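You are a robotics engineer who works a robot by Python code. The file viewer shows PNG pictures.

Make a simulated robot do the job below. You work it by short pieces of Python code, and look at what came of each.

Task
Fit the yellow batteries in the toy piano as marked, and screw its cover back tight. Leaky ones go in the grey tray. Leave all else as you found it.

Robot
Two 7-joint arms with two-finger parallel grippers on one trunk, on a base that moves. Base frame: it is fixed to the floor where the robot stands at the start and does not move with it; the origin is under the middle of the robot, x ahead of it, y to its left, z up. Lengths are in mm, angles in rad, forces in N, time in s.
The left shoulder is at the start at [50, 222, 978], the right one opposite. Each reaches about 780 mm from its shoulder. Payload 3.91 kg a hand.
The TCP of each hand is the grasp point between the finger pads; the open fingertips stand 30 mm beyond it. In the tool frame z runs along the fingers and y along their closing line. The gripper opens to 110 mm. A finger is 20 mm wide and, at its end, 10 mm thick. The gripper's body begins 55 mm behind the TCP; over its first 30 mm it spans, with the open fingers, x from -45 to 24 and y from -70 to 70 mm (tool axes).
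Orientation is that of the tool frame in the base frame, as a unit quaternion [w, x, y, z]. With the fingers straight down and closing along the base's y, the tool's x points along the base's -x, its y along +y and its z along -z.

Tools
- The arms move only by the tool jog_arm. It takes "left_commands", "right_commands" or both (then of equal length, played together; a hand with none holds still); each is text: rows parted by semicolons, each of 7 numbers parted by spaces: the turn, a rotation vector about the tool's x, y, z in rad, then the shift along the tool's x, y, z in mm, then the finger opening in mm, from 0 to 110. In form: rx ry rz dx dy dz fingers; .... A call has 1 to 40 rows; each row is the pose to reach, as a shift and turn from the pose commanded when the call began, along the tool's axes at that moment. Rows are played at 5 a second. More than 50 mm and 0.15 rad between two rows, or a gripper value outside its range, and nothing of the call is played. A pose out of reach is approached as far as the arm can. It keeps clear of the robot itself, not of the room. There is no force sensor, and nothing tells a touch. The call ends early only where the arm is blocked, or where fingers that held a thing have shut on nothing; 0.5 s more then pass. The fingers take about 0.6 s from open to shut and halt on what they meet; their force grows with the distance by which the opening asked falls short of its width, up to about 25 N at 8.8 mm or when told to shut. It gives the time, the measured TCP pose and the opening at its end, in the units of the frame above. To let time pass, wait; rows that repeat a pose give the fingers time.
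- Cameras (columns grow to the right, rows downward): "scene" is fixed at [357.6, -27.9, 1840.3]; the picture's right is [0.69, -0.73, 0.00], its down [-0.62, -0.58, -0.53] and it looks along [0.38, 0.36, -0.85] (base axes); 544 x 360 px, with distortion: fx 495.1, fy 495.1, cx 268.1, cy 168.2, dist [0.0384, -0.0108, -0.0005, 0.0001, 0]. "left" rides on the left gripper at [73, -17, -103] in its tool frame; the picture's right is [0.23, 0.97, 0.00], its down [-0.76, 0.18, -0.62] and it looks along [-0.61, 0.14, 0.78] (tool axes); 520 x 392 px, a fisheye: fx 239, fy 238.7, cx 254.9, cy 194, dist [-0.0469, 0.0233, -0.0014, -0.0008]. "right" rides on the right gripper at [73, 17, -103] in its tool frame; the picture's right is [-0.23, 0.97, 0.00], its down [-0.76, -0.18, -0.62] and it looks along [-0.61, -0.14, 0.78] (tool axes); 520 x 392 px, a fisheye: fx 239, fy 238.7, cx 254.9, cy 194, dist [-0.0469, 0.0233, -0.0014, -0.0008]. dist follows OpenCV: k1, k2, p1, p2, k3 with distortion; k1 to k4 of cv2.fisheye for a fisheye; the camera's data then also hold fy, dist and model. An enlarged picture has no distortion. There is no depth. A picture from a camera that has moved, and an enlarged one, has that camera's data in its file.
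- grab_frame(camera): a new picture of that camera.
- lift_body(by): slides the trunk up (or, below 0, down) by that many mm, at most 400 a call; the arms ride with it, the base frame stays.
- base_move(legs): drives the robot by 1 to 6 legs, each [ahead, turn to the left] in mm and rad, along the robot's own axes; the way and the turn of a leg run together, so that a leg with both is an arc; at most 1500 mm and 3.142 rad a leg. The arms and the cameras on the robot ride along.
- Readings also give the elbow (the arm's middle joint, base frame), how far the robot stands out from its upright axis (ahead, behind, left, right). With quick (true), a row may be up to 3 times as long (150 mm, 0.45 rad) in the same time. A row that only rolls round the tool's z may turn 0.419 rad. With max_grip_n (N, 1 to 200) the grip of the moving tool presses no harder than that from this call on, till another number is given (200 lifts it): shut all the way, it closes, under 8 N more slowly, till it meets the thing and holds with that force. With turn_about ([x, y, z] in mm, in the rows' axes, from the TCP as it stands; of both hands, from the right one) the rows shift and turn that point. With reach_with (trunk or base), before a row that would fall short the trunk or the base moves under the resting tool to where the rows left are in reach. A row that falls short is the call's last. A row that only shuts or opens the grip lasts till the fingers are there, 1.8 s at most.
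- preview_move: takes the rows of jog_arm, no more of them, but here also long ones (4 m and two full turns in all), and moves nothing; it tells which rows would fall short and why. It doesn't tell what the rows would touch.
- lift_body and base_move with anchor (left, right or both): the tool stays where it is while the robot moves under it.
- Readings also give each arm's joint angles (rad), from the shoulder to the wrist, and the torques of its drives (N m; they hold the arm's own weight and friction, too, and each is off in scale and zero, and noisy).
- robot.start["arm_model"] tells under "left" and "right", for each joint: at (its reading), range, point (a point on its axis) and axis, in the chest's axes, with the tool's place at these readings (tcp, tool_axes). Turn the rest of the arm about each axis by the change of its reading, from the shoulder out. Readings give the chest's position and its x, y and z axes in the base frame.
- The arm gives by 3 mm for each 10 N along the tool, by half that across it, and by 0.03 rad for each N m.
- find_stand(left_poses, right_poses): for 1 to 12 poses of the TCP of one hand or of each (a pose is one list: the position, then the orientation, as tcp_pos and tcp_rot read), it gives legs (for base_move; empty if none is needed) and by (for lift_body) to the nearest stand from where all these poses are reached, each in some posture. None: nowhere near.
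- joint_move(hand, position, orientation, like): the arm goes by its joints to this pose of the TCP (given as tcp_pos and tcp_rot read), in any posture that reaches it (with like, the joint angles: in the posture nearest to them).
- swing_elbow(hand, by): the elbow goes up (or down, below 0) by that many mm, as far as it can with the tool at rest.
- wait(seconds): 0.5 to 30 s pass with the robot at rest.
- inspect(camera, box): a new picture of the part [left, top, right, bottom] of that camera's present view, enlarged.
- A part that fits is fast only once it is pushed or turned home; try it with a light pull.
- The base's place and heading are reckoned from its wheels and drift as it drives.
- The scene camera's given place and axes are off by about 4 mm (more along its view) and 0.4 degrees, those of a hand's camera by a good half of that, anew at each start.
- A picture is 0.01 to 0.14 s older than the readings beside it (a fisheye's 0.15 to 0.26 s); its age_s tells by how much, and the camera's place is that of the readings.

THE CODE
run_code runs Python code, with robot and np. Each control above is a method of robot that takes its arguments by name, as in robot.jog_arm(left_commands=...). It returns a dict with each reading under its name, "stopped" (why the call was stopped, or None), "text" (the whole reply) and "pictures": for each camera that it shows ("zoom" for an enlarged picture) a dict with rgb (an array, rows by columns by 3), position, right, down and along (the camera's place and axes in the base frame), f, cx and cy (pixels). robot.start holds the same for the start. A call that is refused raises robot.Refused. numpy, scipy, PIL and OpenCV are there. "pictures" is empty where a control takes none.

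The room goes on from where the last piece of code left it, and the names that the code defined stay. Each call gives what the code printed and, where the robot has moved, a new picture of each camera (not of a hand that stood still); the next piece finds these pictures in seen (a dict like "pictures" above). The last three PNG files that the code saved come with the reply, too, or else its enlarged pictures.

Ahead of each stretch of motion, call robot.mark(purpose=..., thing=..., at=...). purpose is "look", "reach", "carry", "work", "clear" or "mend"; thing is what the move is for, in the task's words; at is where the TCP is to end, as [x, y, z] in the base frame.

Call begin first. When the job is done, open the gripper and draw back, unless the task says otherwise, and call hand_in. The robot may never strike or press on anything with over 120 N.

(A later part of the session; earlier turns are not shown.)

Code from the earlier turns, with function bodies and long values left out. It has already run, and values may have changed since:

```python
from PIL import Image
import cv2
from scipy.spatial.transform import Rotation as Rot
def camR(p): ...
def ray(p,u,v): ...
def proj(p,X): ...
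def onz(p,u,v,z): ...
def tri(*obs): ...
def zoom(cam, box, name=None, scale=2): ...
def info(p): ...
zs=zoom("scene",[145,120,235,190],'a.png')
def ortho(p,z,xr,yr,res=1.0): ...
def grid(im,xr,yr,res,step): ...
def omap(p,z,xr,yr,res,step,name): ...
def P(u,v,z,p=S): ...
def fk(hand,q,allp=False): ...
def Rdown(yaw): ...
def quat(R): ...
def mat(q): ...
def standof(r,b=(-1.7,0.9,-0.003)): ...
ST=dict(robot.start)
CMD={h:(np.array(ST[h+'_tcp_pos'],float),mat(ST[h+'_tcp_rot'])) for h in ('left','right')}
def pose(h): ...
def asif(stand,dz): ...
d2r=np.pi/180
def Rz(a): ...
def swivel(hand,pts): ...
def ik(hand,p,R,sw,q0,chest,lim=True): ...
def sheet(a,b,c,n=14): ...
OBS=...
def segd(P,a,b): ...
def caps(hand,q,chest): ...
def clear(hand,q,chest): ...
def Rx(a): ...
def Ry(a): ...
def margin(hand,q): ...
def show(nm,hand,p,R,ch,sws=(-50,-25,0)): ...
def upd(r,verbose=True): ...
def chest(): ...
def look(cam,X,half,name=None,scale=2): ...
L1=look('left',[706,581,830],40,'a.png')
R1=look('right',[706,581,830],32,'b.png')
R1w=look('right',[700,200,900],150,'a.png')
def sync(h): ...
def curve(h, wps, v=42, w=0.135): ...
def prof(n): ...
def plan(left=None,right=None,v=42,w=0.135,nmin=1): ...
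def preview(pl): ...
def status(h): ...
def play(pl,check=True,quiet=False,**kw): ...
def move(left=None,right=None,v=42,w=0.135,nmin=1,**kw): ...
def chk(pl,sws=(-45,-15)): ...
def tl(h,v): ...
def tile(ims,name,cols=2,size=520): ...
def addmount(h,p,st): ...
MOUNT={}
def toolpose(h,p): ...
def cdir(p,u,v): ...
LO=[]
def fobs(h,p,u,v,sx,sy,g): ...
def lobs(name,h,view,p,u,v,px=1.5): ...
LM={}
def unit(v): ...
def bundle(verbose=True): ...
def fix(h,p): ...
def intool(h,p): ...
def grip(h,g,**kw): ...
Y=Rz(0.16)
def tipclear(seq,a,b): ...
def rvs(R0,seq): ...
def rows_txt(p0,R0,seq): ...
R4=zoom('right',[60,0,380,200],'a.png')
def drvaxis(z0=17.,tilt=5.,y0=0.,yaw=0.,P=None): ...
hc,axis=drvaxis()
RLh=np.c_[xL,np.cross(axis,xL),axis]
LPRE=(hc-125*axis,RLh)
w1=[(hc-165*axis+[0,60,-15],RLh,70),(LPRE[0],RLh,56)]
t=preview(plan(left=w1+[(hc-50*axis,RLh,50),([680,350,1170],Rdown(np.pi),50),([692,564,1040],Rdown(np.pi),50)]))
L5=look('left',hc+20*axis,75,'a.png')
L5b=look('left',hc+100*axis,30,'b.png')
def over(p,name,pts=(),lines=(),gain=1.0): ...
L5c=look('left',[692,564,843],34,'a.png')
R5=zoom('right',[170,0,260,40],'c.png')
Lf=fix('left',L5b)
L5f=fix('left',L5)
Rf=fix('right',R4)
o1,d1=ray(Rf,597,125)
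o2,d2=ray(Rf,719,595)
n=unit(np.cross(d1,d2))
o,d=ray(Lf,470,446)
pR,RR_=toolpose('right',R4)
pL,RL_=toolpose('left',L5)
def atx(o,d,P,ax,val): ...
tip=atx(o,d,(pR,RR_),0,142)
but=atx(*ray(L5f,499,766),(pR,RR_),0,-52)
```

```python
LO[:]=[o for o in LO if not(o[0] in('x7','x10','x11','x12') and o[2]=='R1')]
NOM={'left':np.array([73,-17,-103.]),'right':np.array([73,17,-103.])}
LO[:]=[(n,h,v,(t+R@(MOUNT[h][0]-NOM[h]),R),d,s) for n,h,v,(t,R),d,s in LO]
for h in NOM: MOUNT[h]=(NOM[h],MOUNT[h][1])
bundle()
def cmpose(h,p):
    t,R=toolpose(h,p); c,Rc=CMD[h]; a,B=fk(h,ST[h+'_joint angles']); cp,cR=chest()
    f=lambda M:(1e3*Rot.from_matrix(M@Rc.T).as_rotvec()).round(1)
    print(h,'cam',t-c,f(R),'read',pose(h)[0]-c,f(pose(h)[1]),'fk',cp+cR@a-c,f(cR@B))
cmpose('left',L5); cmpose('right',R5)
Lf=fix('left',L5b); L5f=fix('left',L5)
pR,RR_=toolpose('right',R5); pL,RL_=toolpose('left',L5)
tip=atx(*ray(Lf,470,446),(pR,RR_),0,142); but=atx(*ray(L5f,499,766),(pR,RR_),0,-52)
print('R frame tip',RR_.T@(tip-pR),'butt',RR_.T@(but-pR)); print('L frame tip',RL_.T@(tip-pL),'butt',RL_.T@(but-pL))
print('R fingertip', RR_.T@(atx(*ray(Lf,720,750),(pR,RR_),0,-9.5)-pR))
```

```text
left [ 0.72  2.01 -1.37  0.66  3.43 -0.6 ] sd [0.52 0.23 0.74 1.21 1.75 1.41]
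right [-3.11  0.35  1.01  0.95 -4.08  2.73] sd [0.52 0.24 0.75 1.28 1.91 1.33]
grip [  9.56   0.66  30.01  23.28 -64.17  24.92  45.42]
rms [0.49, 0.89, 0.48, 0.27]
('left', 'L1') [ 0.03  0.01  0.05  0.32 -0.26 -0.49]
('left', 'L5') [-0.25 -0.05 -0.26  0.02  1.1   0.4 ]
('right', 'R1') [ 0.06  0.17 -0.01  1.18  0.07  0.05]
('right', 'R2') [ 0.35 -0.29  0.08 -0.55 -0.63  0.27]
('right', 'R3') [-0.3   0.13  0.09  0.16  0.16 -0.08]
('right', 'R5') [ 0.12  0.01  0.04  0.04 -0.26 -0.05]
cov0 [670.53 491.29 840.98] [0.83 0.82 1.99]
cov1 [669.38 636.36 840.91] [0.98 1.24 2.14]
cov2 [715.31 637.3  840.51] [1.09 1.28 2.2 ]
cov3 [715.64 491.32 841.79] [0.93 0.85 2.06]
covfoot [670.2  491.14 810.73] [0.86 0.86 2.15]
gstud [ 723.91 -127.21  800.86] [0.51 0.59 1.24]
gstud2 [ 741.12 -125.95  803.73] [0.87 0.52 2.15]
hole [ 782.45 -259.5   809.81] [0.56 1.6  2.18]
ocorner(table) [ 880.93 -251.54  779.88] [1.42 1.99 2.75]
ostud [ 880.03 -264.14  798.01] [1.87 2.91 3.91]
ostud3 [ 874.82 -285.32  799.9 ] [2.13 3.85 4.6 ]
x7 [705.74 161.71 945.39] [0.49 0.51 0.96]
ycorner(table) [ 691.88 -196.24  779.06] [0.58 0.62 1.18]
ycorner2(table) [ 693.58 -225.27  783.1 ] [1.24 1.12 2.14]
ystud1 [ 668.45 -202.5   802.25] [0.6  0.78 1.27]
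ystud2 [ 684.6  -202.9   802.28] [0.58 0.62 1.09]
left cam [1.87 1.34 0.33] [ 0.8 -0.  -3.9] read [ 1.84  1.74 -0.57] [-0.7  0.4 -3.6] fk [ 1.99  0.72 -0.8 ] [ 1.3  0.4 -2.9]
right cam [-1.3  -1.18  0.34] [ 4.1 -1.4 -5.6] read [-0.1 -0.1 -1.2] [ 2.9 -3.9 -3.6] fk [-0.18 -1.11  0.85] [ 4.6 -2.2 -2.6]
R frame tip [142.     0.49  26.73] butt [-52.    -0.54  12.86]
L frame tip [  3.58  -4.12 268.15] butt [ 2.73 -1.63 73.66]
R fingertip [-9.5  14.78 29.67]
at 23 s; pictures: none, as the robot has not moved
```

```python
def rel(h,d=(0,0,0),rv=(0,0,0)):
    p,R=CMD[h]; return p+R@np.array(d,float),R@Rot.from_rotvec(rv).as_matrix()
CMD['left']=(CMD['left'][0]+[1.4,0.8,0],CMD['left'][1])
HL=rel('left',(2.7,-1.65,76),(0.0128,0.0044,0))
robot.mark(purpose="reach",thing="screwdriver",at=HL[0].tolist())
move(left=[(*HL,46)],v=25)
L6=look('left',tl('left',[0,0,40]),100,'a.png'); cmpose('left',L6)
over(intool('left',L6),'a.png',pts=[[0,0,z] for z in (-18,0,92,192)],lines=[[[16,y,-3],[16,y,40]] for y in (-16,16)],gain=1.6)
S6=look('scene',tl('left',[0,0,30]),40,'b.png')
```

```text
left t 24.2 p [ 665.9  163.1 1130.9] err [ 0.77 -2.01  0.5 ] rot err mrad [ 0.4 -1.9  0.3] grip 47.5 q [-0.93  2.56  1.31  2.08  2.2  -0.96  1.34] sw 23 tq [9.28, -0.08, 4.82, -2.28, 0.17, 0.56, 0.08] chest z 1178.1
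left cam [-0.3  -2.42  2.  ] [ 3.7 -0.6 -0.4] read [ 0.77 -2.01  0.5 ] [ 0.4 -1.9  0.3] fk [ 1.92 -1.85  0.4 ] [ 1.7 -1.6 -0.5]
at 24 s; pictures: scene, left, a.png, b.png
```

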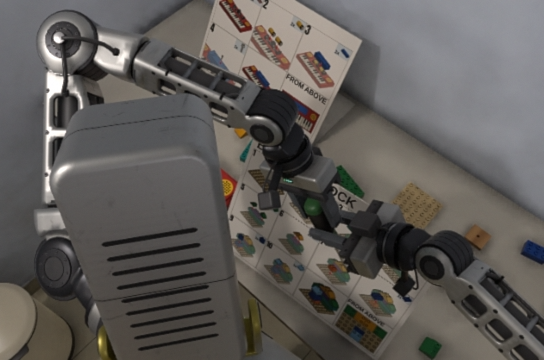

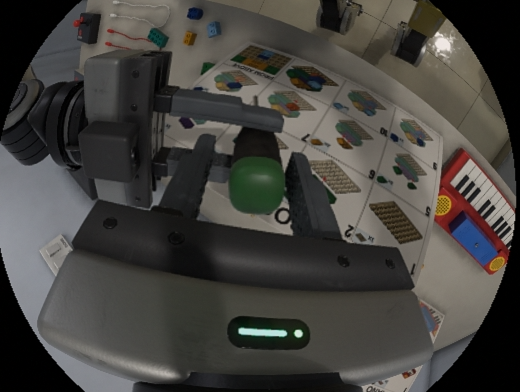

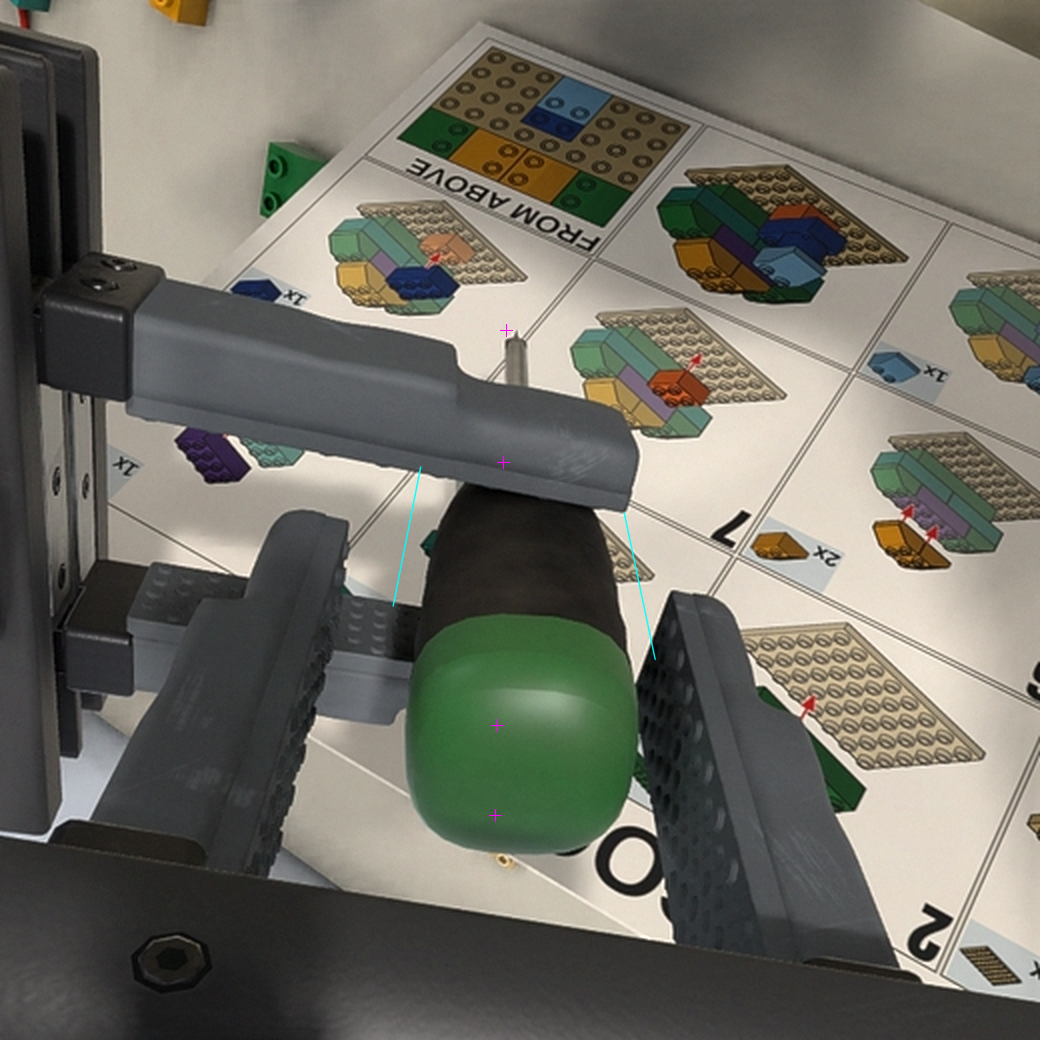

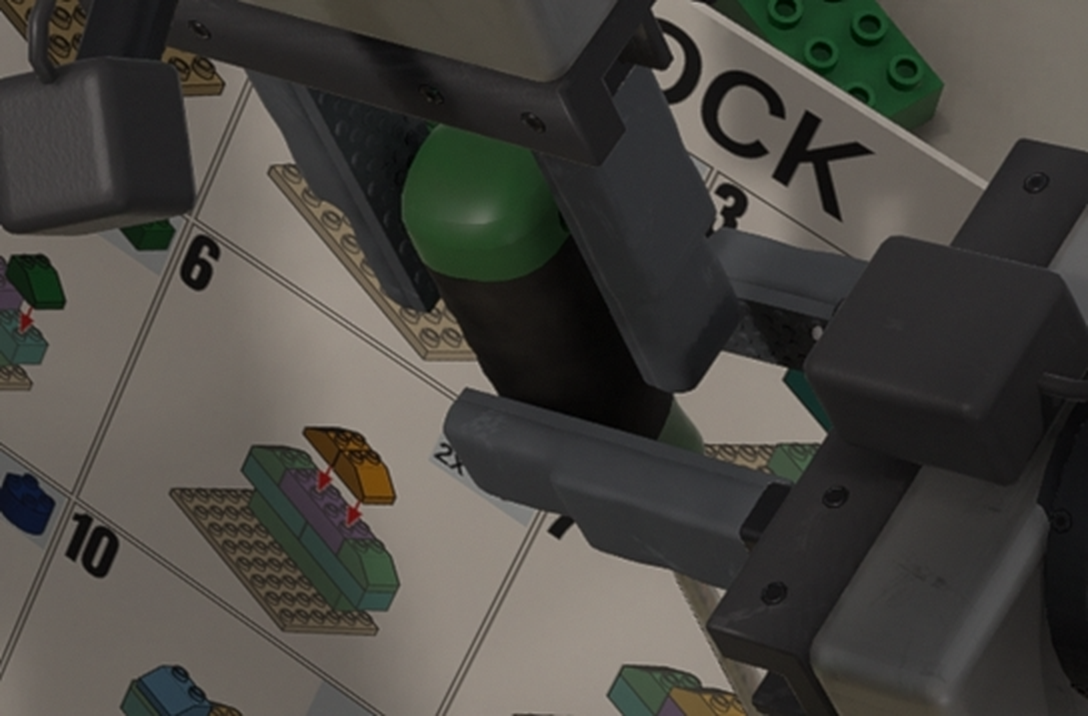

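```python
T6=intool('left',L6); a=onz(T6,516,331,192); b=onz(T6,522,735,-2); print(a,b)
HL=rel('left',(float(np.clip((a[0]+b[0])/2,-1,1)),(a[1]+b[1])/2,0))
robot.mark(purpose="reach",thing="screwdriver",at=HL[0].tolist())
play({'left':[(*HL,42),(*HL,38),(*HL,0)]})
status('right')
L7=look('left',tl('left',[0,0,40]),100); T7=intool('left',L7); cmpose('left',L7)
over(T7,'a.png',pts=[[0,0,z] for z in (-18,0,92,192)],gain=1.6)
```

```text
[  0.32   2.79 192.  ] [ 0.58  3.18 -2.  ]
left t 25.3 p [ 665.6  165.6 1129.5] err [ 1.34 -2.05  0.49] rot err mrad [ 2.3 -1.8  0.3] grip 28.8 q [-0.92  2.55  1.31  2.08  2.2  -0.95  1.34] sw 23 tq [9.36, -0.1, 5.07, -2.39, 0.16, 0.46, 0.05] chest z 1178.1
right t 25.3 p [ 671.9  129.9 1093.8] err [-0.1 -0.1 -1.2] rot err mrad [ 4.6 -0.7 -0.3] grip 31.9 q [ 1.59  1.   -1.53  2.28  2.03 -0.65 -0.49] sw -1 tq [8.44, -0.24, 5.56, -0.01, 0.35, 0.89, -0.1] chest z 1178.1
left cam [-0.19 -2.28  2.11] [ 3.7 -2.1 -0.6] read [ 1.34 -2.05  0.49] [ 2.3 -1.8  0.3] fk [ 1.41 -2.32  0.49] [ 1.8 -1.9 -1.8]
at 25 s; pictures: scene, left, a.png
```

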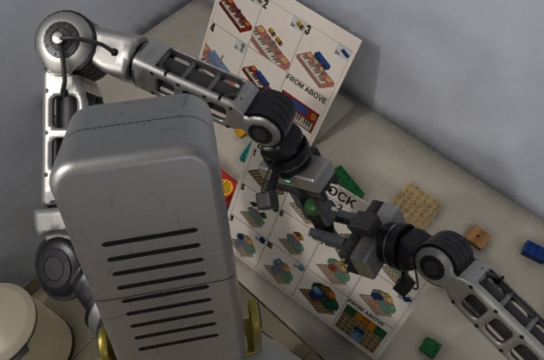

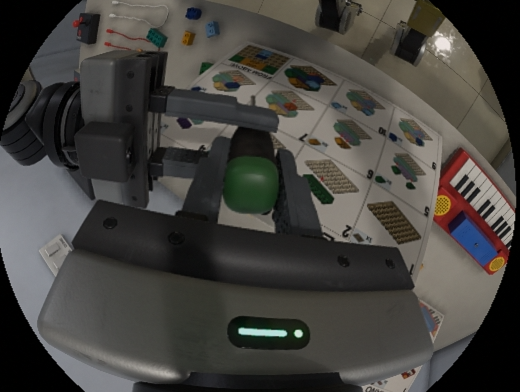

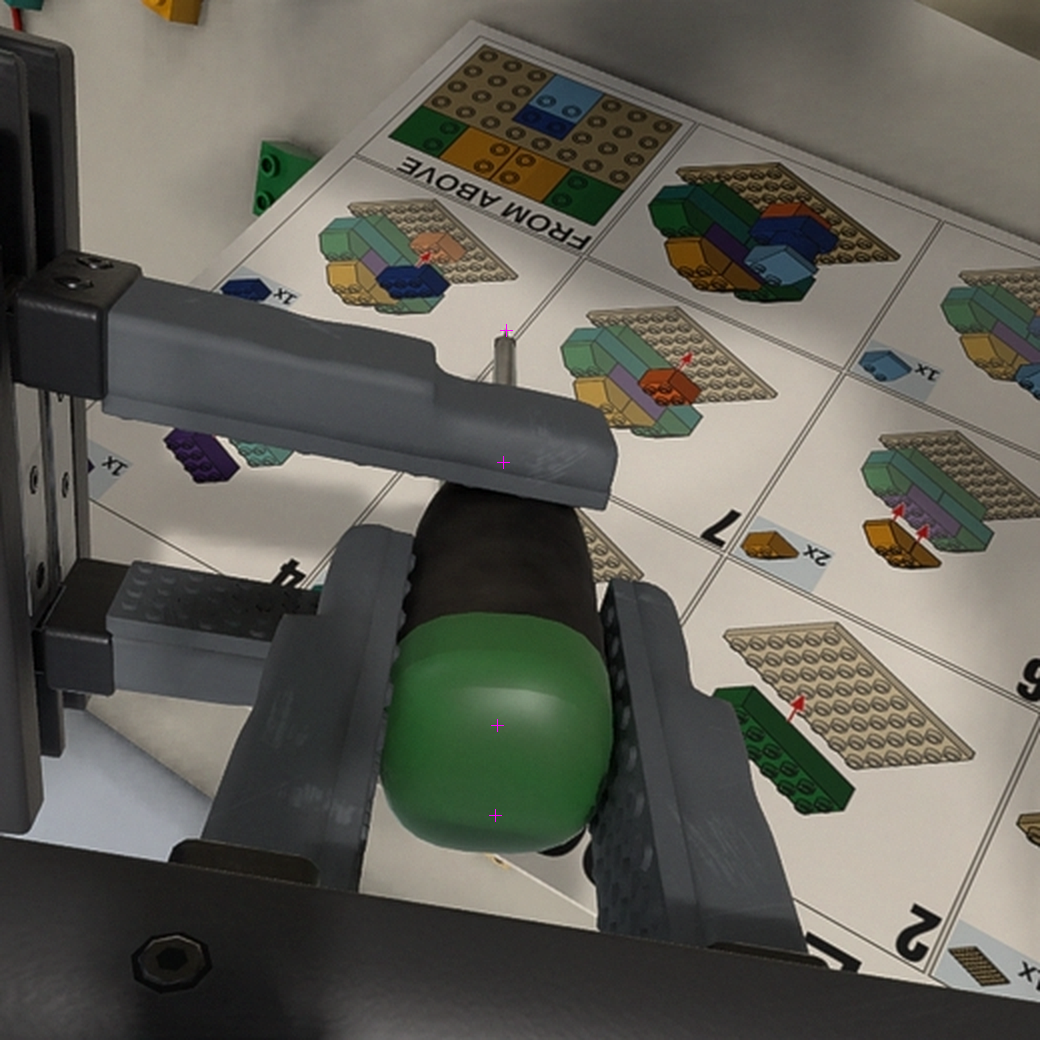

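```python
HO_L=CMD['left']; HO_R=CMD['right']; HO_q=(list(ST['left_joint angles']),list(ST['right_joint angles']))
b1=rel('right',(0,0,-42)); RW=(b1[0]+[-32,-8,38],b1[1])
robot.mark(purpose="clear",thing="screwdriver",at=RW[0].tolist())
grip('right',56,quiet=True)
move(right=[(*b1,60),(*RW,60)],v=30)
status('left')
L8=look('left',tl('left',[0,0,185]),14,'a.png'); R8=look('right',tl('left',[0,0,180]),22,'b.png'); R8b=look('right',[692,564,845],20,'c.png')
print(L8['f'],R8['f'],R8b['f'])
```

```text
right t 27.6 p [ 644.9   85.8 1153.5] err [-0.77 -1.04 -1.76] rot err mrad [ 2.2 -3.3 -5. ] grip 58.6 q [ 1.72  1.18 -1.4   2.37  2.25 -0.8  -0.5 ] sw -4 tq [6.2, -0.31, 5.22, -1.47, 0.46, 0.65, -0.15] chest z 1177.3
left t 27.6 p [ 665.6  165.5 1129.4] err [ 1.34 -2.15  0.39] rot err mrad [ 2.3 -1.8  0.3] grip 28.8 q [-0.92  2.55  1.31  2.08  2.2  -0.95  1.34] sw 23 tq [9.56, 0.0, 5.28, -2.45, 0.16, 0.59, 0.06] chest z 1177.3
Traceback (most recent call last):
  File "code37", line 8, in <module>
    L8=look('left',tl('left',[0,0,185]),14,'a.png'); R8=look('right',tl('left',[0,0,180]),22,'b.png'); R8b=look('right',[692,564,845],20,'c.png')
                                                        ~~~~^^^^^^^^^^^^^^^^^^^^^^^^^^^^^^^^^^^^^^^^^
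  File "code18", line 6, in look
    return zoom(cam,box,name,scale)
  File "code5", line 33, in zoom
    r=robot.inspect(camera=cam, box=[int(round(b)) for b in box])
Refused: -14 is not a number from 0 to 392
at 28 s; pictures: scene, right, a.png
```

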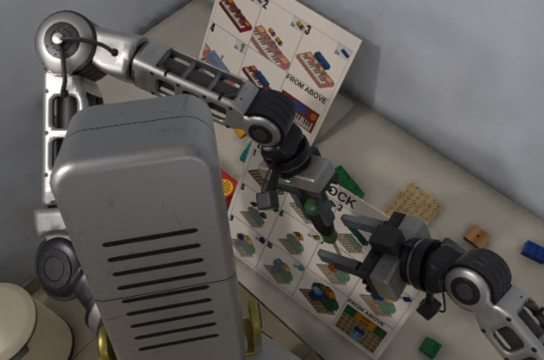

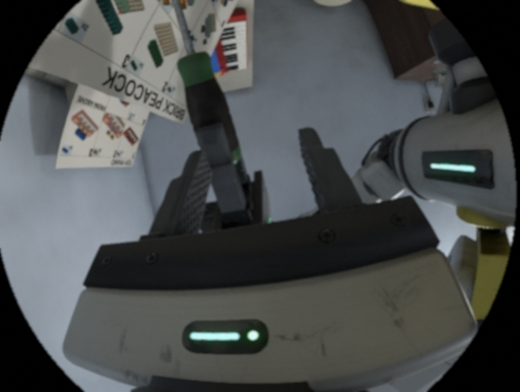

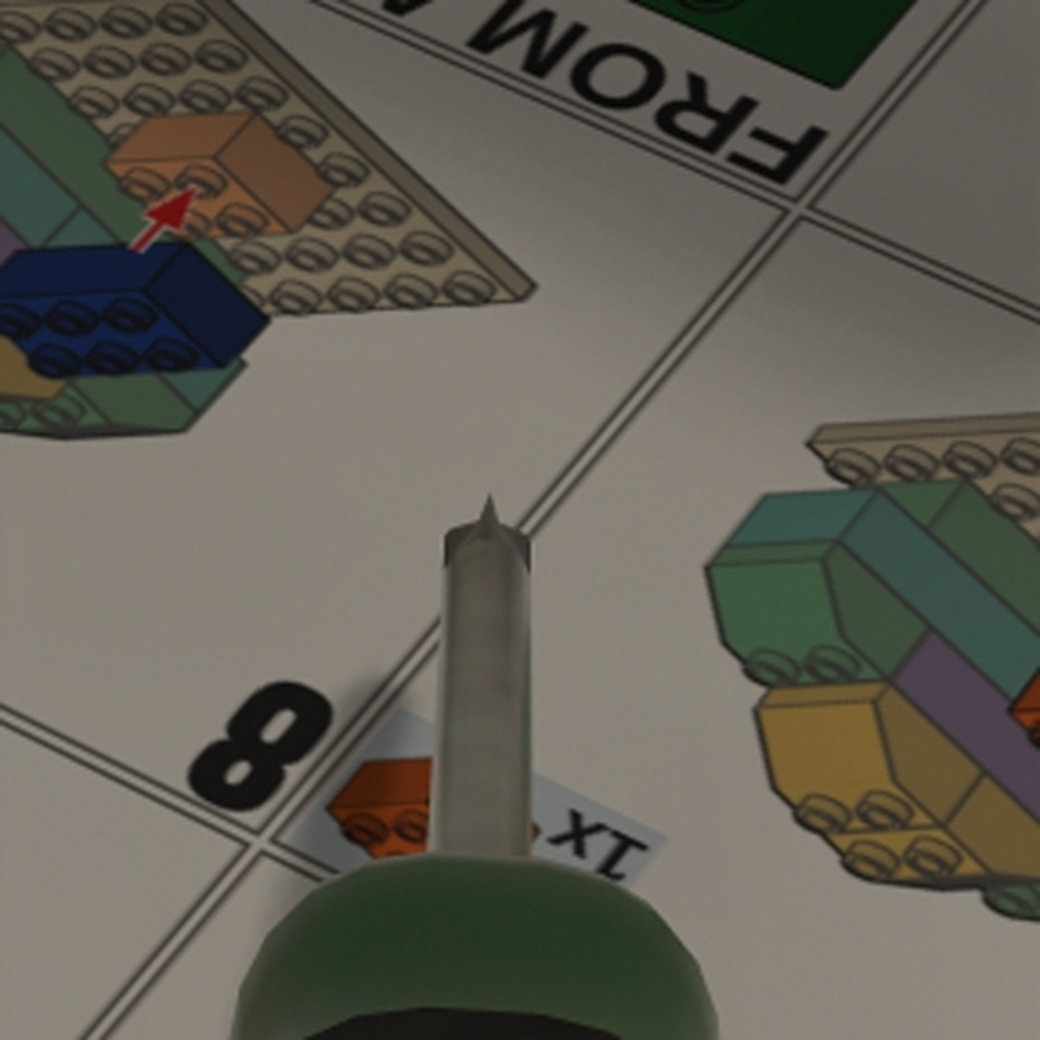

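```python
def look(cam,X,half,name=None,scale=2):
    p=robot.grab_frame(camera=cam)['pictures'][cam]
    u,v=proj(fix(cam,p) if cam!='scene' else p,X)[0]; H,W=p['rgb'].shape[:2]
    u=np.clip(u,2,W-2); v=np.clip(v,2,H-2)
    return zoom(cam,[max(0,u-half),max(0,v-half),min(W,u+half),min(H,v+half)],name,scale)
R8=zoom('right',[100,0,230,20],'a.png'); R8b=look('right',[692,564,845],20,'b.png')
S8=look('scene',tl('left',[0,0,170]),20,'c.png')
print(L8['f'],R8['f'],R8b['f'],proj(fix('right',R8),tl('left',[0,0,192])))
```

```text
3879.6 1038.2 3879.6 [[ 399.88 -291.44]]
at 28 s; pictures: a.png, b.png, c.png
```

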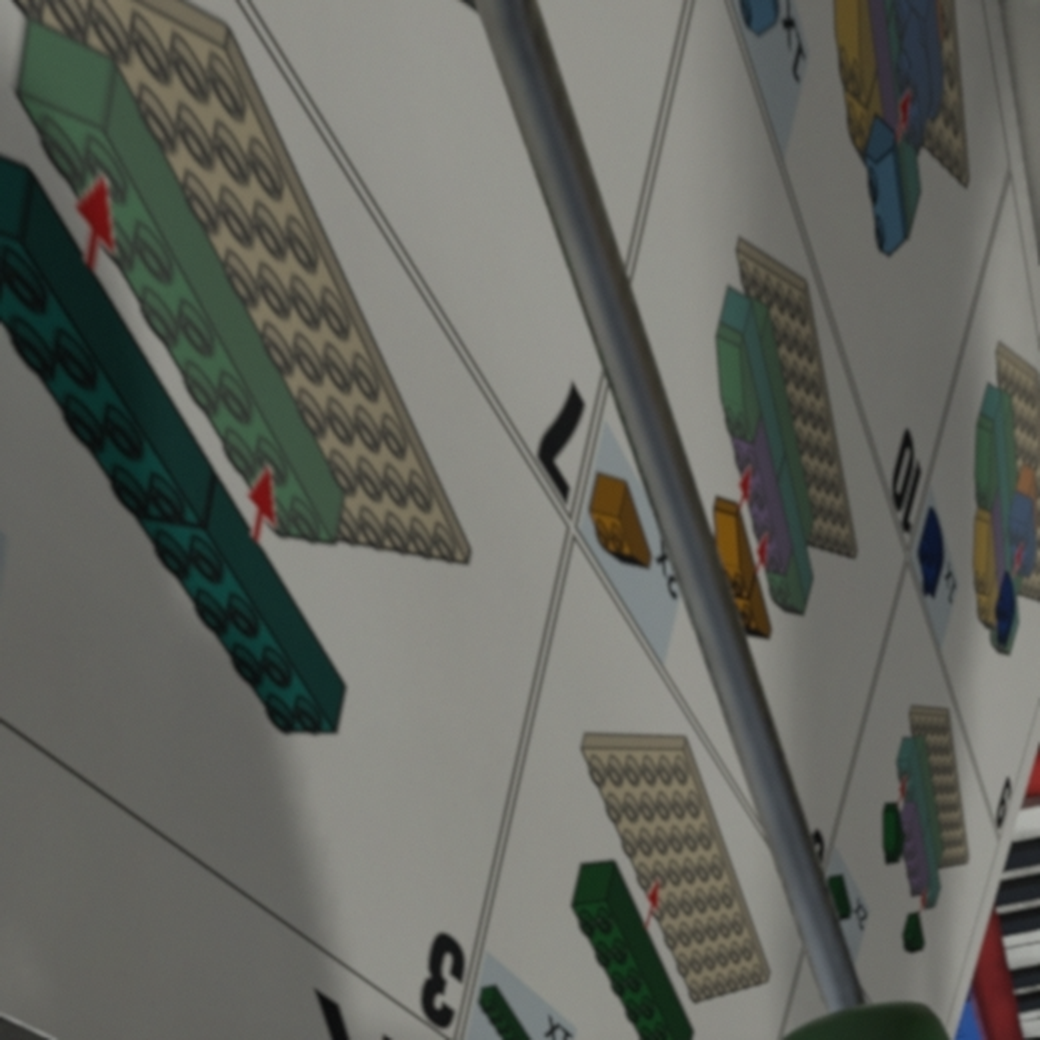

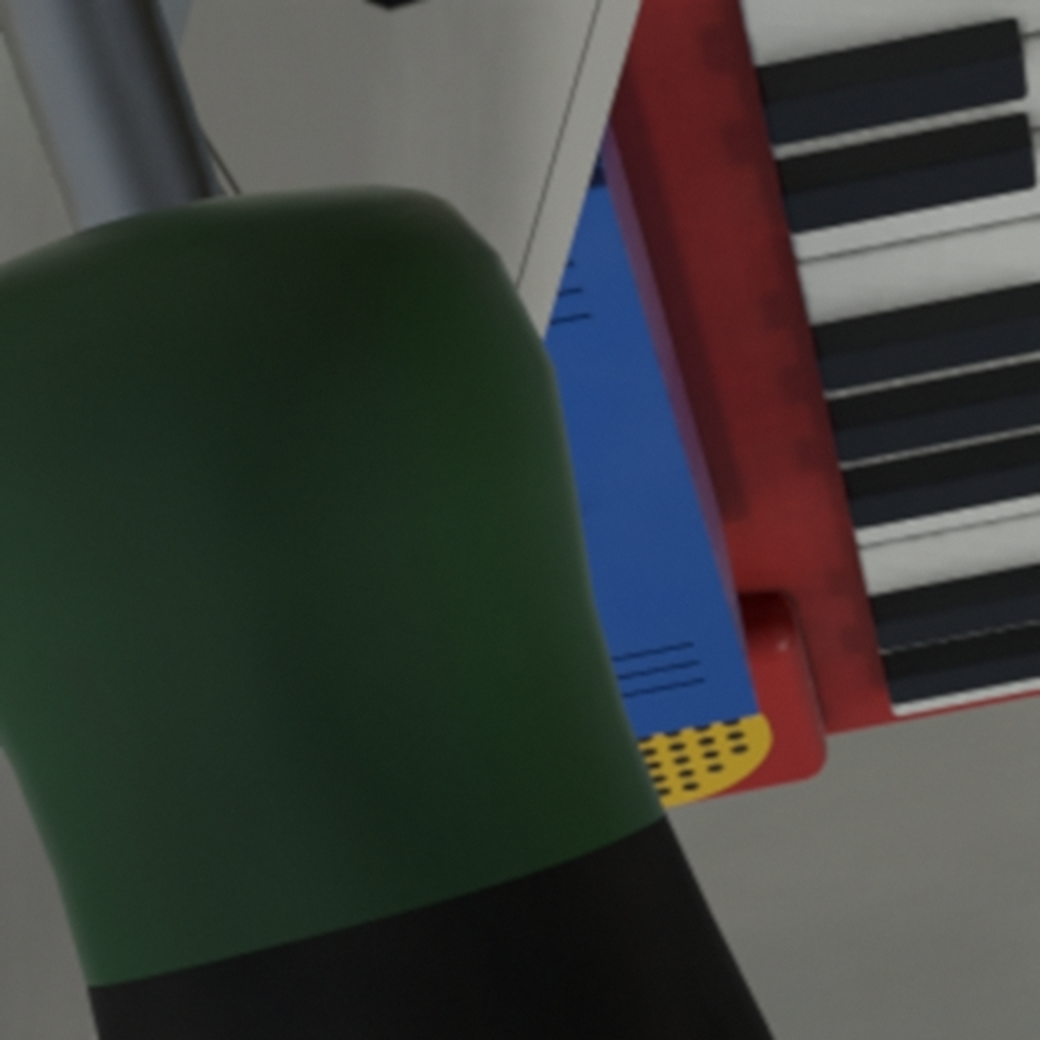

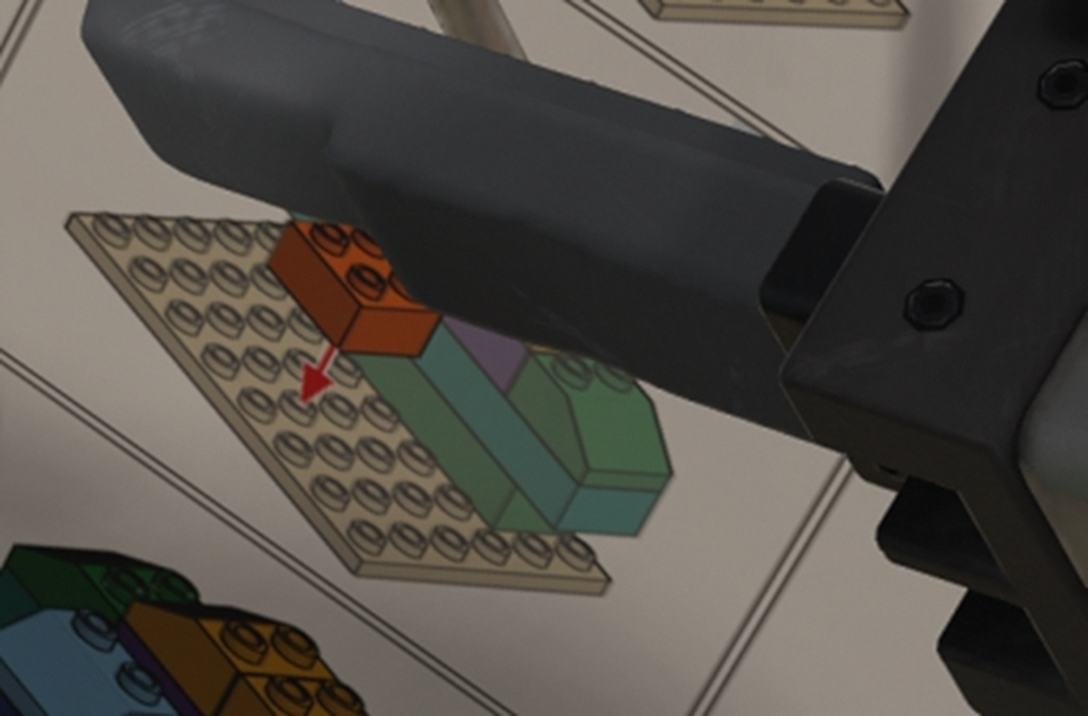

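```python
def inframe(p,P):
    q=dict(p); q['position']=P[1].T@(p['position']-P[0]); q['right'],q['down'],q['along']=[P[1].T@p[k] for k in ('right','down','along')]; return q
def onax(p,u,v,ax,val): o,d=ray(p,u,v); return o+d*(val-o[ax])/d[ax]
q8=inframe(fix('right',R8),toolpose('left',L8)); print('shaft from R',onax(q8,503,2,1,0),onax(q8,843,1003,1,0))
q8=inframe(fix('right',R8b),toolpose('left',L8)); print(onax(q8,147,210,1,0))
T8=intool('left',L8); print('bit from L',[onz(T8,488,533,z) for z in (184,188,192)])
SC=tri((fix('left',L1),455,503),(fix('right',R1),419,537),(fix('left',L5c),377,498)); print(SC); SC=SC[0]
a=ortho(fix('left',L1),SC[2],(SC[0]-7,SC[0]+7),(SC[1]-7,SC[1]+7),14/520); s=onz(zs,501,318,845); b=ortho(zs,845,(s[0]-7,s[0]+7),(s[1]-7,s[1]+7),14/520)
tile([np.clip(a*2.,0,255).astype(np.uint8),np.clip(b*2.,0,255).astype(np.uint8)],'a.png')
tgt=(SC+[0,0,192+35],Rdown(30*d2r)); q0=np.array(ST['left_joint angles']); cp,cR=chest()
for sw in (-10,10):
    qL,e,ds=ik('left',*tgt,sw*d2r,np.array([1.5,1.3,-1.4,1.7,1.6,-1.6,-2.4]),chest()); print(qL,e)
    for s in np.linspace(0,1,11):
        q=q0+(qL-q0)*s; p,R,pts=fk('left',q,True); print((cp+cR@p).round(),(cp+cR@(p+R[:,2]*192)).round(),(cp+cR@pts[3]).round(),round(segd(OBS['card'],cp+cR@p,cp+cR@(p+R[:,2]*192))))
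```

```text
shaft from R [ -0.96   0.   177.36] [-0.78  0.   91.72]
[-0.45  0.   91.08]
bit from L [array([ -0.39,  -0.  , 184.  ]), array([ -1.42,   0.21, 188.  ]), array([ -2.45,   0.41, 192.  ])]
(array([693.31, 563.97, 844.66]), [0.45, 0.24, 0.66])
[ 1.6   1.25 -1.33  1.7   1.62 -1.83 -2.32] 2.17660343500972e-13
[ 666.  166. 1129.] [679.  78. 959.] [ 538.  517. 1329.] 37
[ 711.  269. 1148.] [761. 218. 969.] [ 479.  541. 1355.] 2
[ 723.  376. 1175.] [794. 356. 998.] [ 417.  563. 1361.] 29
[ 706.  471. 1193.] [ 786.  471. 1018.] [ 363.  582. 1346.] 99
[ 677.  544. 1190.] [ 756.  552. 1015.] [ 321.  598. 1315.] 174
[ 650.  592. 1167.] [724. 595. 990.] [ 298.  612. 1275.] 220
[ 637.  613. 1133.] [702. 604. 952.] [ 295.  623. 1233.] 233
[ 640.  612. 1099.] [692. 590. 915.] [ 312.  630. 1197.] 222
[ 655.  598. 1074.] [690. 569. 888.] [ 343.  634. 1175.] 204
[ 674.  578. 1064.] [692. 556. 875.] [ 382.  633. 1171.] 193
[ 693.  564. 1072.] [693. 564. 880.] [ 422.  627. 1186.] 192
[ 2.35  1.19 -2.27  1.7   1.84 -1.57 -2.36] 3.4711105022115467e-13
[ 666.  166. 1129.] [679.  78. 959.] [ 538.  517. 1329.] 37
[ 715.  286. 1149.] [768. 239. 971.] [ 465.  541. 1364.] 9
[ 719.  408. 1180.] [ 795.  390. 1005.] [ 390.  563. 1368.] 37
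[ 691.  508. 1192.] [ 777.  502. 1020.] [ 326.  582. 1343.] 128
[ 658.  572. 1173.] [ 746.  561. 1003.] [ 285.  599. 1299.] 187
[ 641.  599. 1133.] [727. 569. 964.] [ 273.  613. 1249.] 199
[ 646.  593. 1091.] [722. 542. 922.] [ 287.  625. 1206.] 177
[ 664.  569. 1061.] [723. 504. 890.] [ 320.  632. 1182.] 148
[ 682.  546. 1047.] [719. 483. 869.] [ 361.  634. 1184.] 133
[ 694.  540. 1049.] [710. 500. 862.] [ 394.  630. 1211.] 146
[ 693.  564. 1072.] [693. 564. 880.] [ 410.  618. 1256.] 192
at 28 s; pictures: a.png
```

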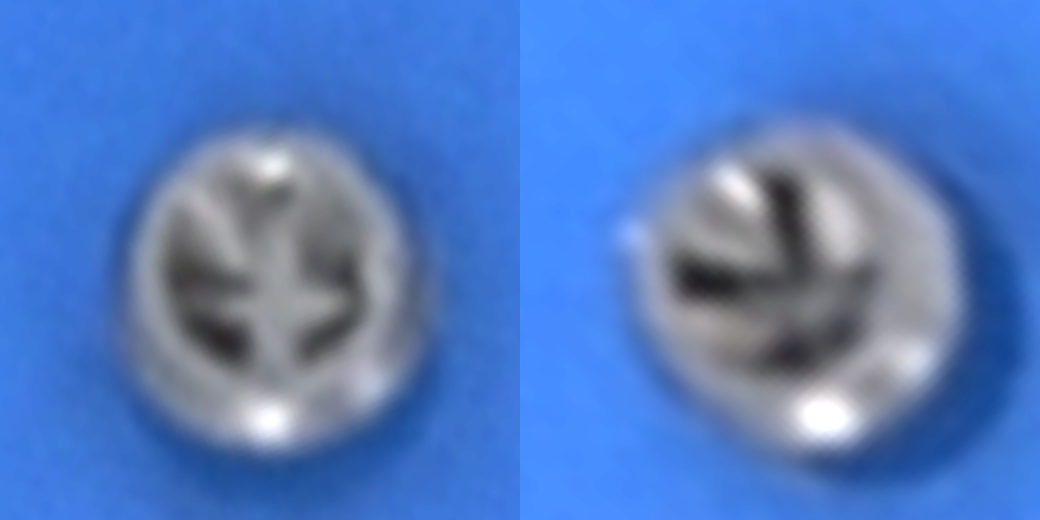

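```python
TIP=np.array([-0.8,0.1,192.])
tgt=(SC+[0,0,192+30],Rdown(80.5*d2r))
pl=plan(left=[([640,290,1160],Y@Rx(-12*d2r)@Rdown(150*d2r),0),([650,470,1130],Rdown(110*d2r),0)])
print(tipclear(pl['left'],[0,0,0],TIP))
robot.mark(purpose="reach",thing="cover screw",at=(SC+[0,0,189]).tolist())
play(pl)
q0=np.array(ST['left_joint angles']); cp,cR=chest()
for sw in (-15,-5):
    qL,e,ds=ik('left',*tgt,sw*d2r,np.array([1.5,1.3,-1.4,1.7,1.6,-1.6,-1.4]),chest()); print(qL,e)
    for s in np.linspace(0,1,7):
        q=q0+(qL-q0)*s; p,R,pts=fk('left',q,True); print((cp+cR@p).round(),(cp+cR@(p+R[:,2]*192)).round(),(cp+cR@pts[3]).round(),round(segd(OBS['card'],cp+cR@p,cp+cR@(p+R[:,2]*192))))
L9=look('left',SC,50,'a.png'); cmpose('left',L9)
R9=look('right',tl('left',TIP),20,'b.png'); R9b=look('right',SC,20,'c.png')
```

```text
(42, 0)
left t 30.6 p [ 652.8  467.8 1128.9] err [ 2.8 -2.2 -1.1] rot err mrad [-0.   0.   3.6] grip 28.8 q [-0.76  1.97  1.12  1.98  1.96 -1.74 -0.61] sw 4 tq [8.23, 5.41, 5.29, -1.29, -0.01, -0.03, 0.08] chest z 1176.4
[ 1.4   1.23 -1.09  1.7   1.55 -1.89 -1.44] 1.9247849401285016e-13
[ 651.  467. 1130.] [651. 467. 938.] [ 409.  614. 1266.] 101
[ 632.  536. 1134.] [639. 542. 943.] [ 360.  621. 1257.] 177
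[ 613.  583. 1120.] [623. 582. 928.] [ 329.  627. 1228.] 218
[ 609.  603. 1093.] [620. 589. 902.] [ 324.  631. 1191.] 225
[ 626.  599. 1067.] [636. 576. 877.] [ 344.  632. 1161.] 210
[ 658.  582. 1056.] [663. 561. 865.] [ 383.  630. 1150.] 196
[ 693.  564. 1067.] [693. 564. 875.] [ 426.  624. 1165.] 192
[ 1.79  1.26 -1.58  1.7   1.66 -1.76 -1.45] 1.0051808013499677e-13
[ 651.  467. 1130.] [651. 467. 938.] [ 409.  614. 1266.] 101
[ 630.  537. 1132.] [636. 540. 941.] [ 356.  621. 1260.] 176
[ 611.  581. 1114.] [622. 572. 922.] [ 323.  626. 1230.] 209
[ 612.  595. 1083.] [625. 569. 893.] [ 320.  630. 1193.] 205
[ 634.  585. 1058.] [645. 550. 869.] [ 345.  632. 1169.] 184
[ 666.  568. 1051.] [671. 540. 861.] [ 383.  631. 1169.] 177
[ 693.  564. 1067.] [693. 564. 875.] [ 417.  625. 1200.] 192
left cam [ 1.48 -3.07  0.77] [0.1 0.5 4.7] read [ 2.8 -2.2 -1.1] [-0.   0.   3.6] fk [ 1.4  -3.15  0.11] [ 1.2 -0.1  4.3]
at 31 s; pictures: scene, left, a.png, b.png, c.png
```

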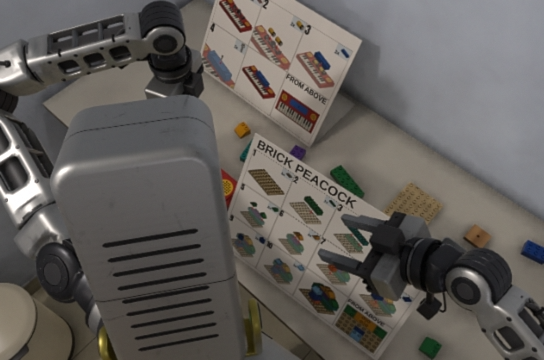

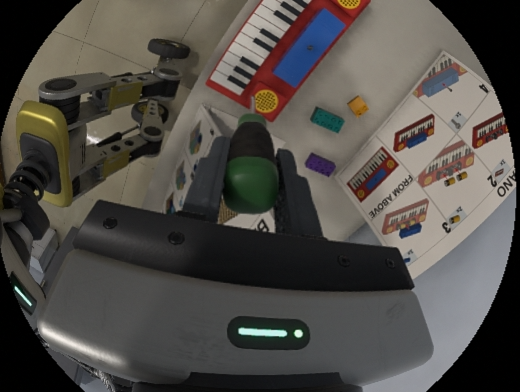

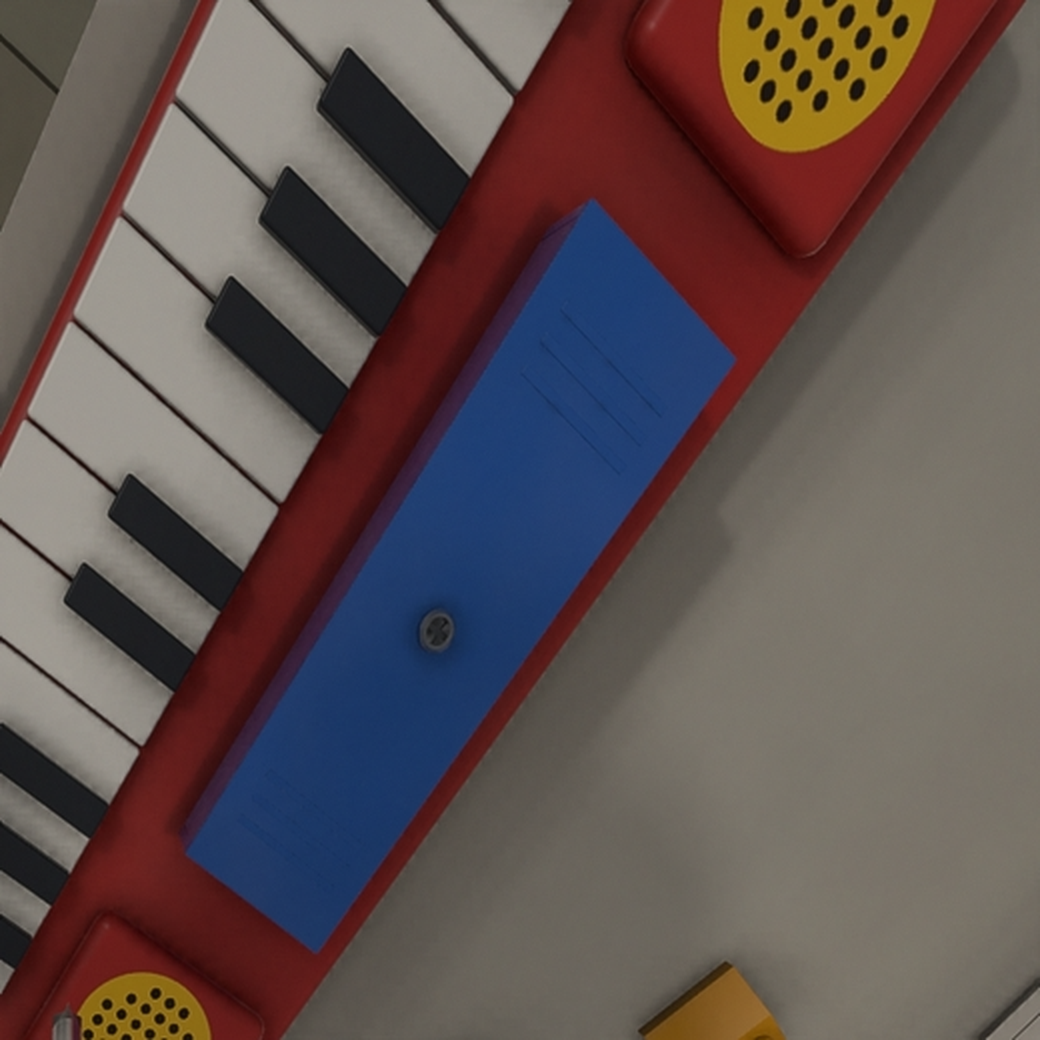

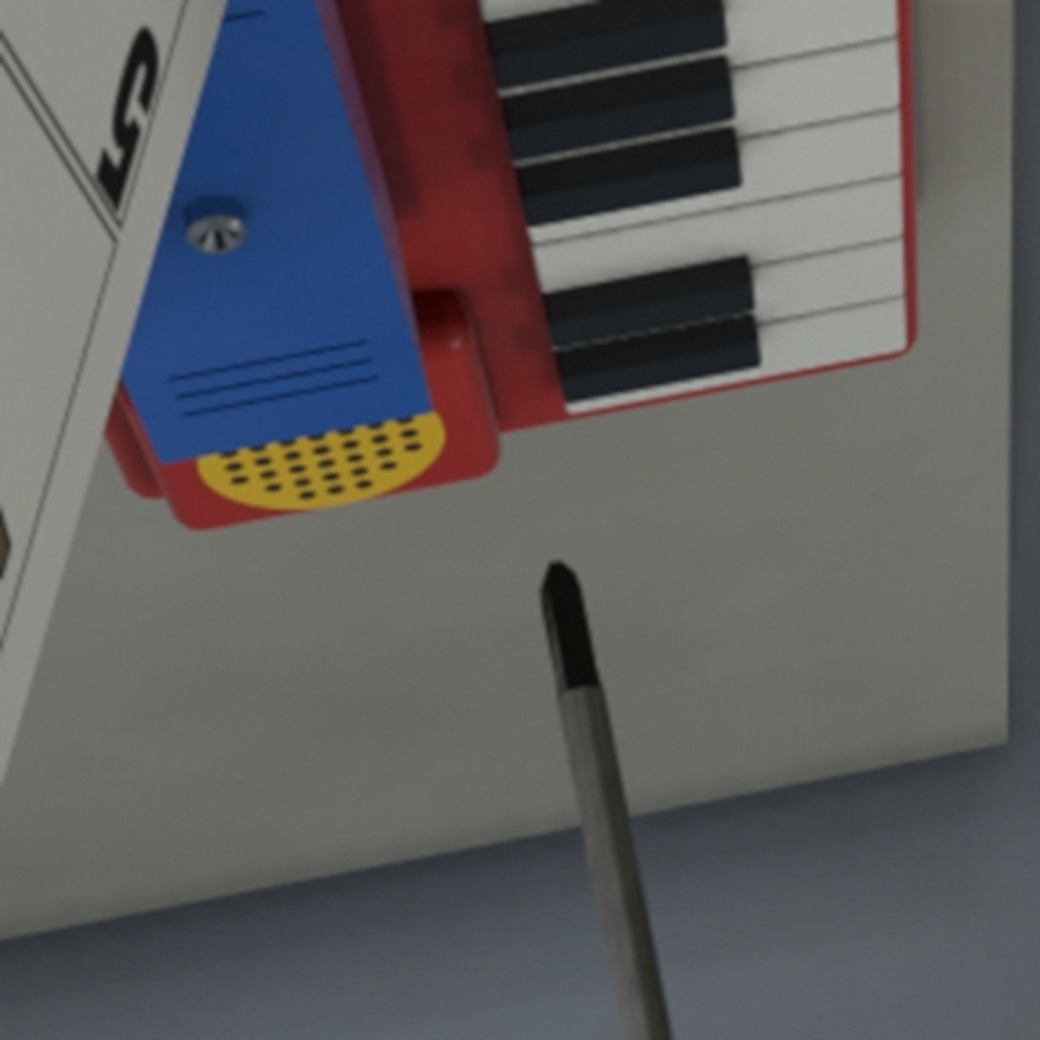

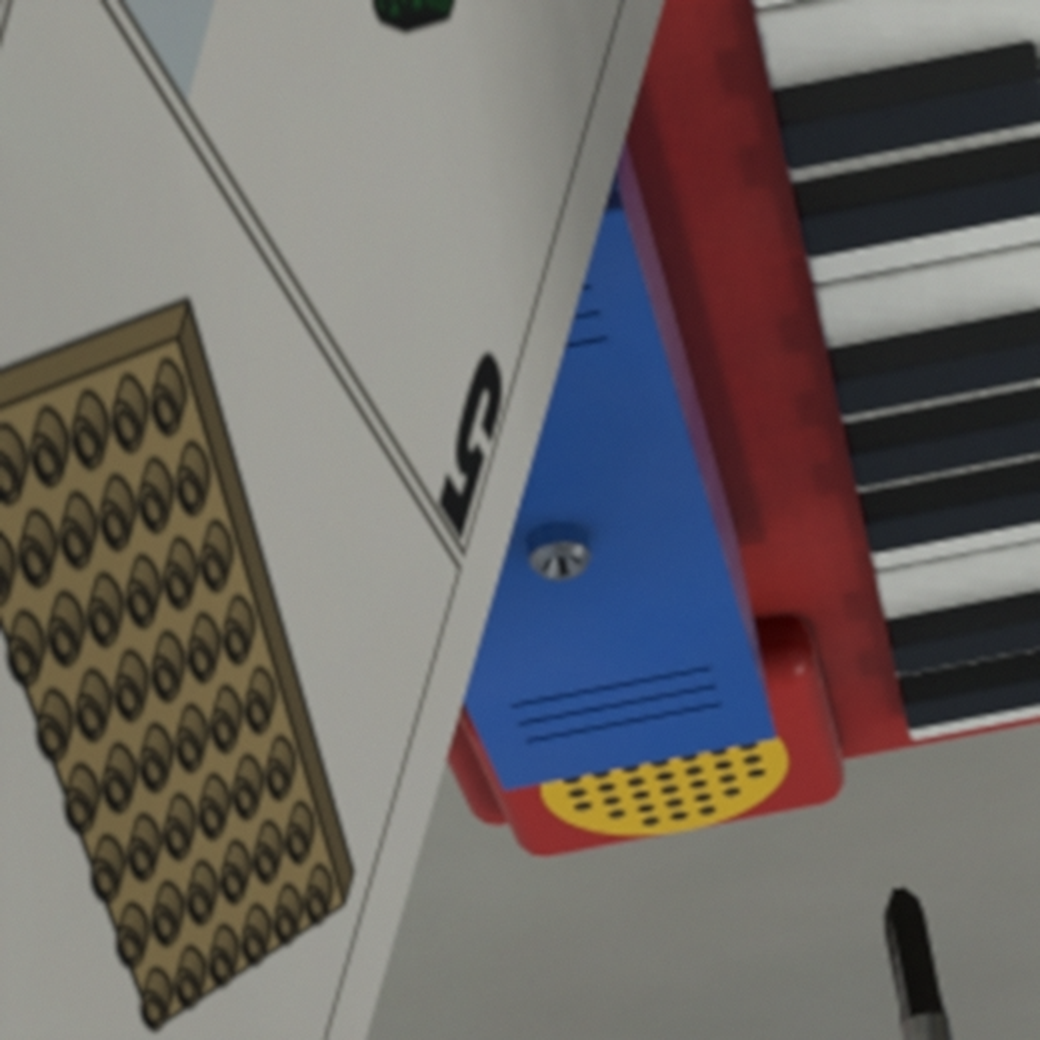

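```python
for i,uv in enumerate([(186,855),(592,198),(737,358),(317,955)]): lobs('cov%d'%i,'left','L9',L9,*uv)
lobs('cov1','right','R9',R9b,776,739); lobs('cov2','right','R9',R9b,503,791); lobs('cov0','right','R9',R9b,623,207)
for h,v,p,uv in (('left','L1',L1,(455,503)),('right','R1',R1,(419,537)),('left','L5',L5c,(377,498)),('left','L9',L9,(437,629)),('right','R9',R9b,(560,562))): lobs('screw',h,v,p,*uv,px=2.5)
bundle(False); print({k:v for k,v in LM.items() if k[:3] in('cov','scr')}); SC=LM['screw']
q9=inframe(fix('right',R9),toolpose('left',L9)); o,d=ray(q9,555,562)
t=-((o-TIP)[:2]@d[:2])/(d[:2]@d[:2]); print('tip in L',o+t*d)
def jmove(h,p,R,like):
    r=robot.joint_move(hand=h,position=[float(v) for v in p],orientation=quat(R),like=[float(v) for v in like]); upd(r,False); CMD[h]=(np.array(p,float),R); status(h)
tgt=(SC+[0,0,192+48],Rdown(80.5*d2r))
qL,e,ds=ik('left',*tgt,-12*d2r,np.array([1.5,1.3,-1.4,1.7,1.6,-1.6,-1.4]),chest()); print(qL,e)
print(min((cp+cR@(lambda a:a[0]+a[1][:,2]*192)(fk('left',q0+(qL-q0)*s)))[2] for s in np.linspace(0,1,21)))
robot.mark(purpose="reach",thing="cover screw",at=(SC+[0,0,189]).tolist())
jmove('left',*tgt,qL)
L10=look('left',SC,14,'a.png'); cmpose('left',L10); R10=look('right',SC+[0,0,20],20,'b.png'); L10w=look('left',SC,60,'c.png')
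```

```text
left [ 0.76  1.87 -1.38 -0.47  2.54 -0.77] sd [0.48 0.21 0.62 1.09 1.6  1.31]
right [-3.17  0.45  0.92  1.47 -3.57  2.94] sd [0.49 0.22 0.61 1.13 1.7  1.28]
grip [  9.56   0.65  29.91  23.07 -64.08  25.03  45.61]
rms [0.63, 0.91, 0.45, 0.28]
{'cov0': array([670.8 , 492.97, 839.49]), 'cov1': array([669.89, 638.76, 839.25]), 'cov2': array([715.92, 639.66, 838.86]), 'cov3': array([716.44, 493.12, 839.64]), 'covfoot': array([670.7 , 492.94, 808.56]), 'screw': array([693.38, 566.04, 843.04])}
tip in L [ -0.98   0.58 191.91]
[ 1.6   1.24 -1.28  1.68  1.61 -1.88 -1.45] 4.629839381973636e-12
875.4472420730011
Traceback (most recent call last):
  File "code41", line 14, in <module>
    jmove('left',*tgt,qL)
    ~~~~~^^^^^^^^^^^^^^^^
  File "code41", line 9, in jmove
    r=robot.joint_move(hand=h,position=[float(v) for v in p],orientation=quat(R),like=[float(v) for v in like]); upd(r,False); CMD[h]=(np.array(p,float),R); status(h)
Refused: it found no way there; nothing moved
at 31 s; pictures: scene
```

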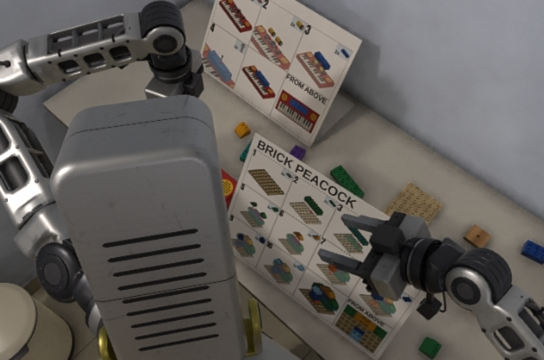

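```python
TIP=np.array([-0.9,0.3,192.])
def tp(X,psi): R=Rdown(psi*d2r); return np.array(X,float)-R@TIP,R
print(preview(plan(left=[(*tp(SC+[0,0,15],80.5),0),(*tp(SC+[0,0,-4],80.5),0),(*tp(SC+[0,0,-4],190),0),(*tp(SC+[0,0,-4],300),0)])))
CMD['left']=(CMD['left'][0]+[1.2,-2.2,0.6],CMD['left'][1])
robot.mark(purpose="reach",thing="cover screw",at=(SC+[0,0,189]).tolist())
move(left=[(*tp(SC+[-6,-14,50],84),0),(*tp(SC+[0,0,14],80.5),0)],v=28)
L10=look('left',SC,14,'a.png'); cmpose('left',L10); R10=look('right',SC+[0,0,10],20,'b.png'); L10w=look('left',SC,66,'c.png')
```

```text
every row is in reach
left t 32.7 p [ 691.7  566.8 1049.1] err [-1.53 -0.17  0.06] rot err mrad [0.  0.  1.6] grip 28.8 q [-0.86  1.92  0.9   1.71  1.8  -1.54 -1.48] sw 10 tq [9.23, 5.82, 6.26, -0.55, 0.05, -0.07, 0.09] chest z 1176.9
left cam [-1.49  1.32  0.28] [-0.1 -2.2  1.2] read [-1.53 -0.17  0.06] [0.  0.  1.6] fk [-1.84  0.05  0.41] [-1.3  0.4  0.8]
at 33 s; pictures: scene, left, a.png, b.png, c.png
```

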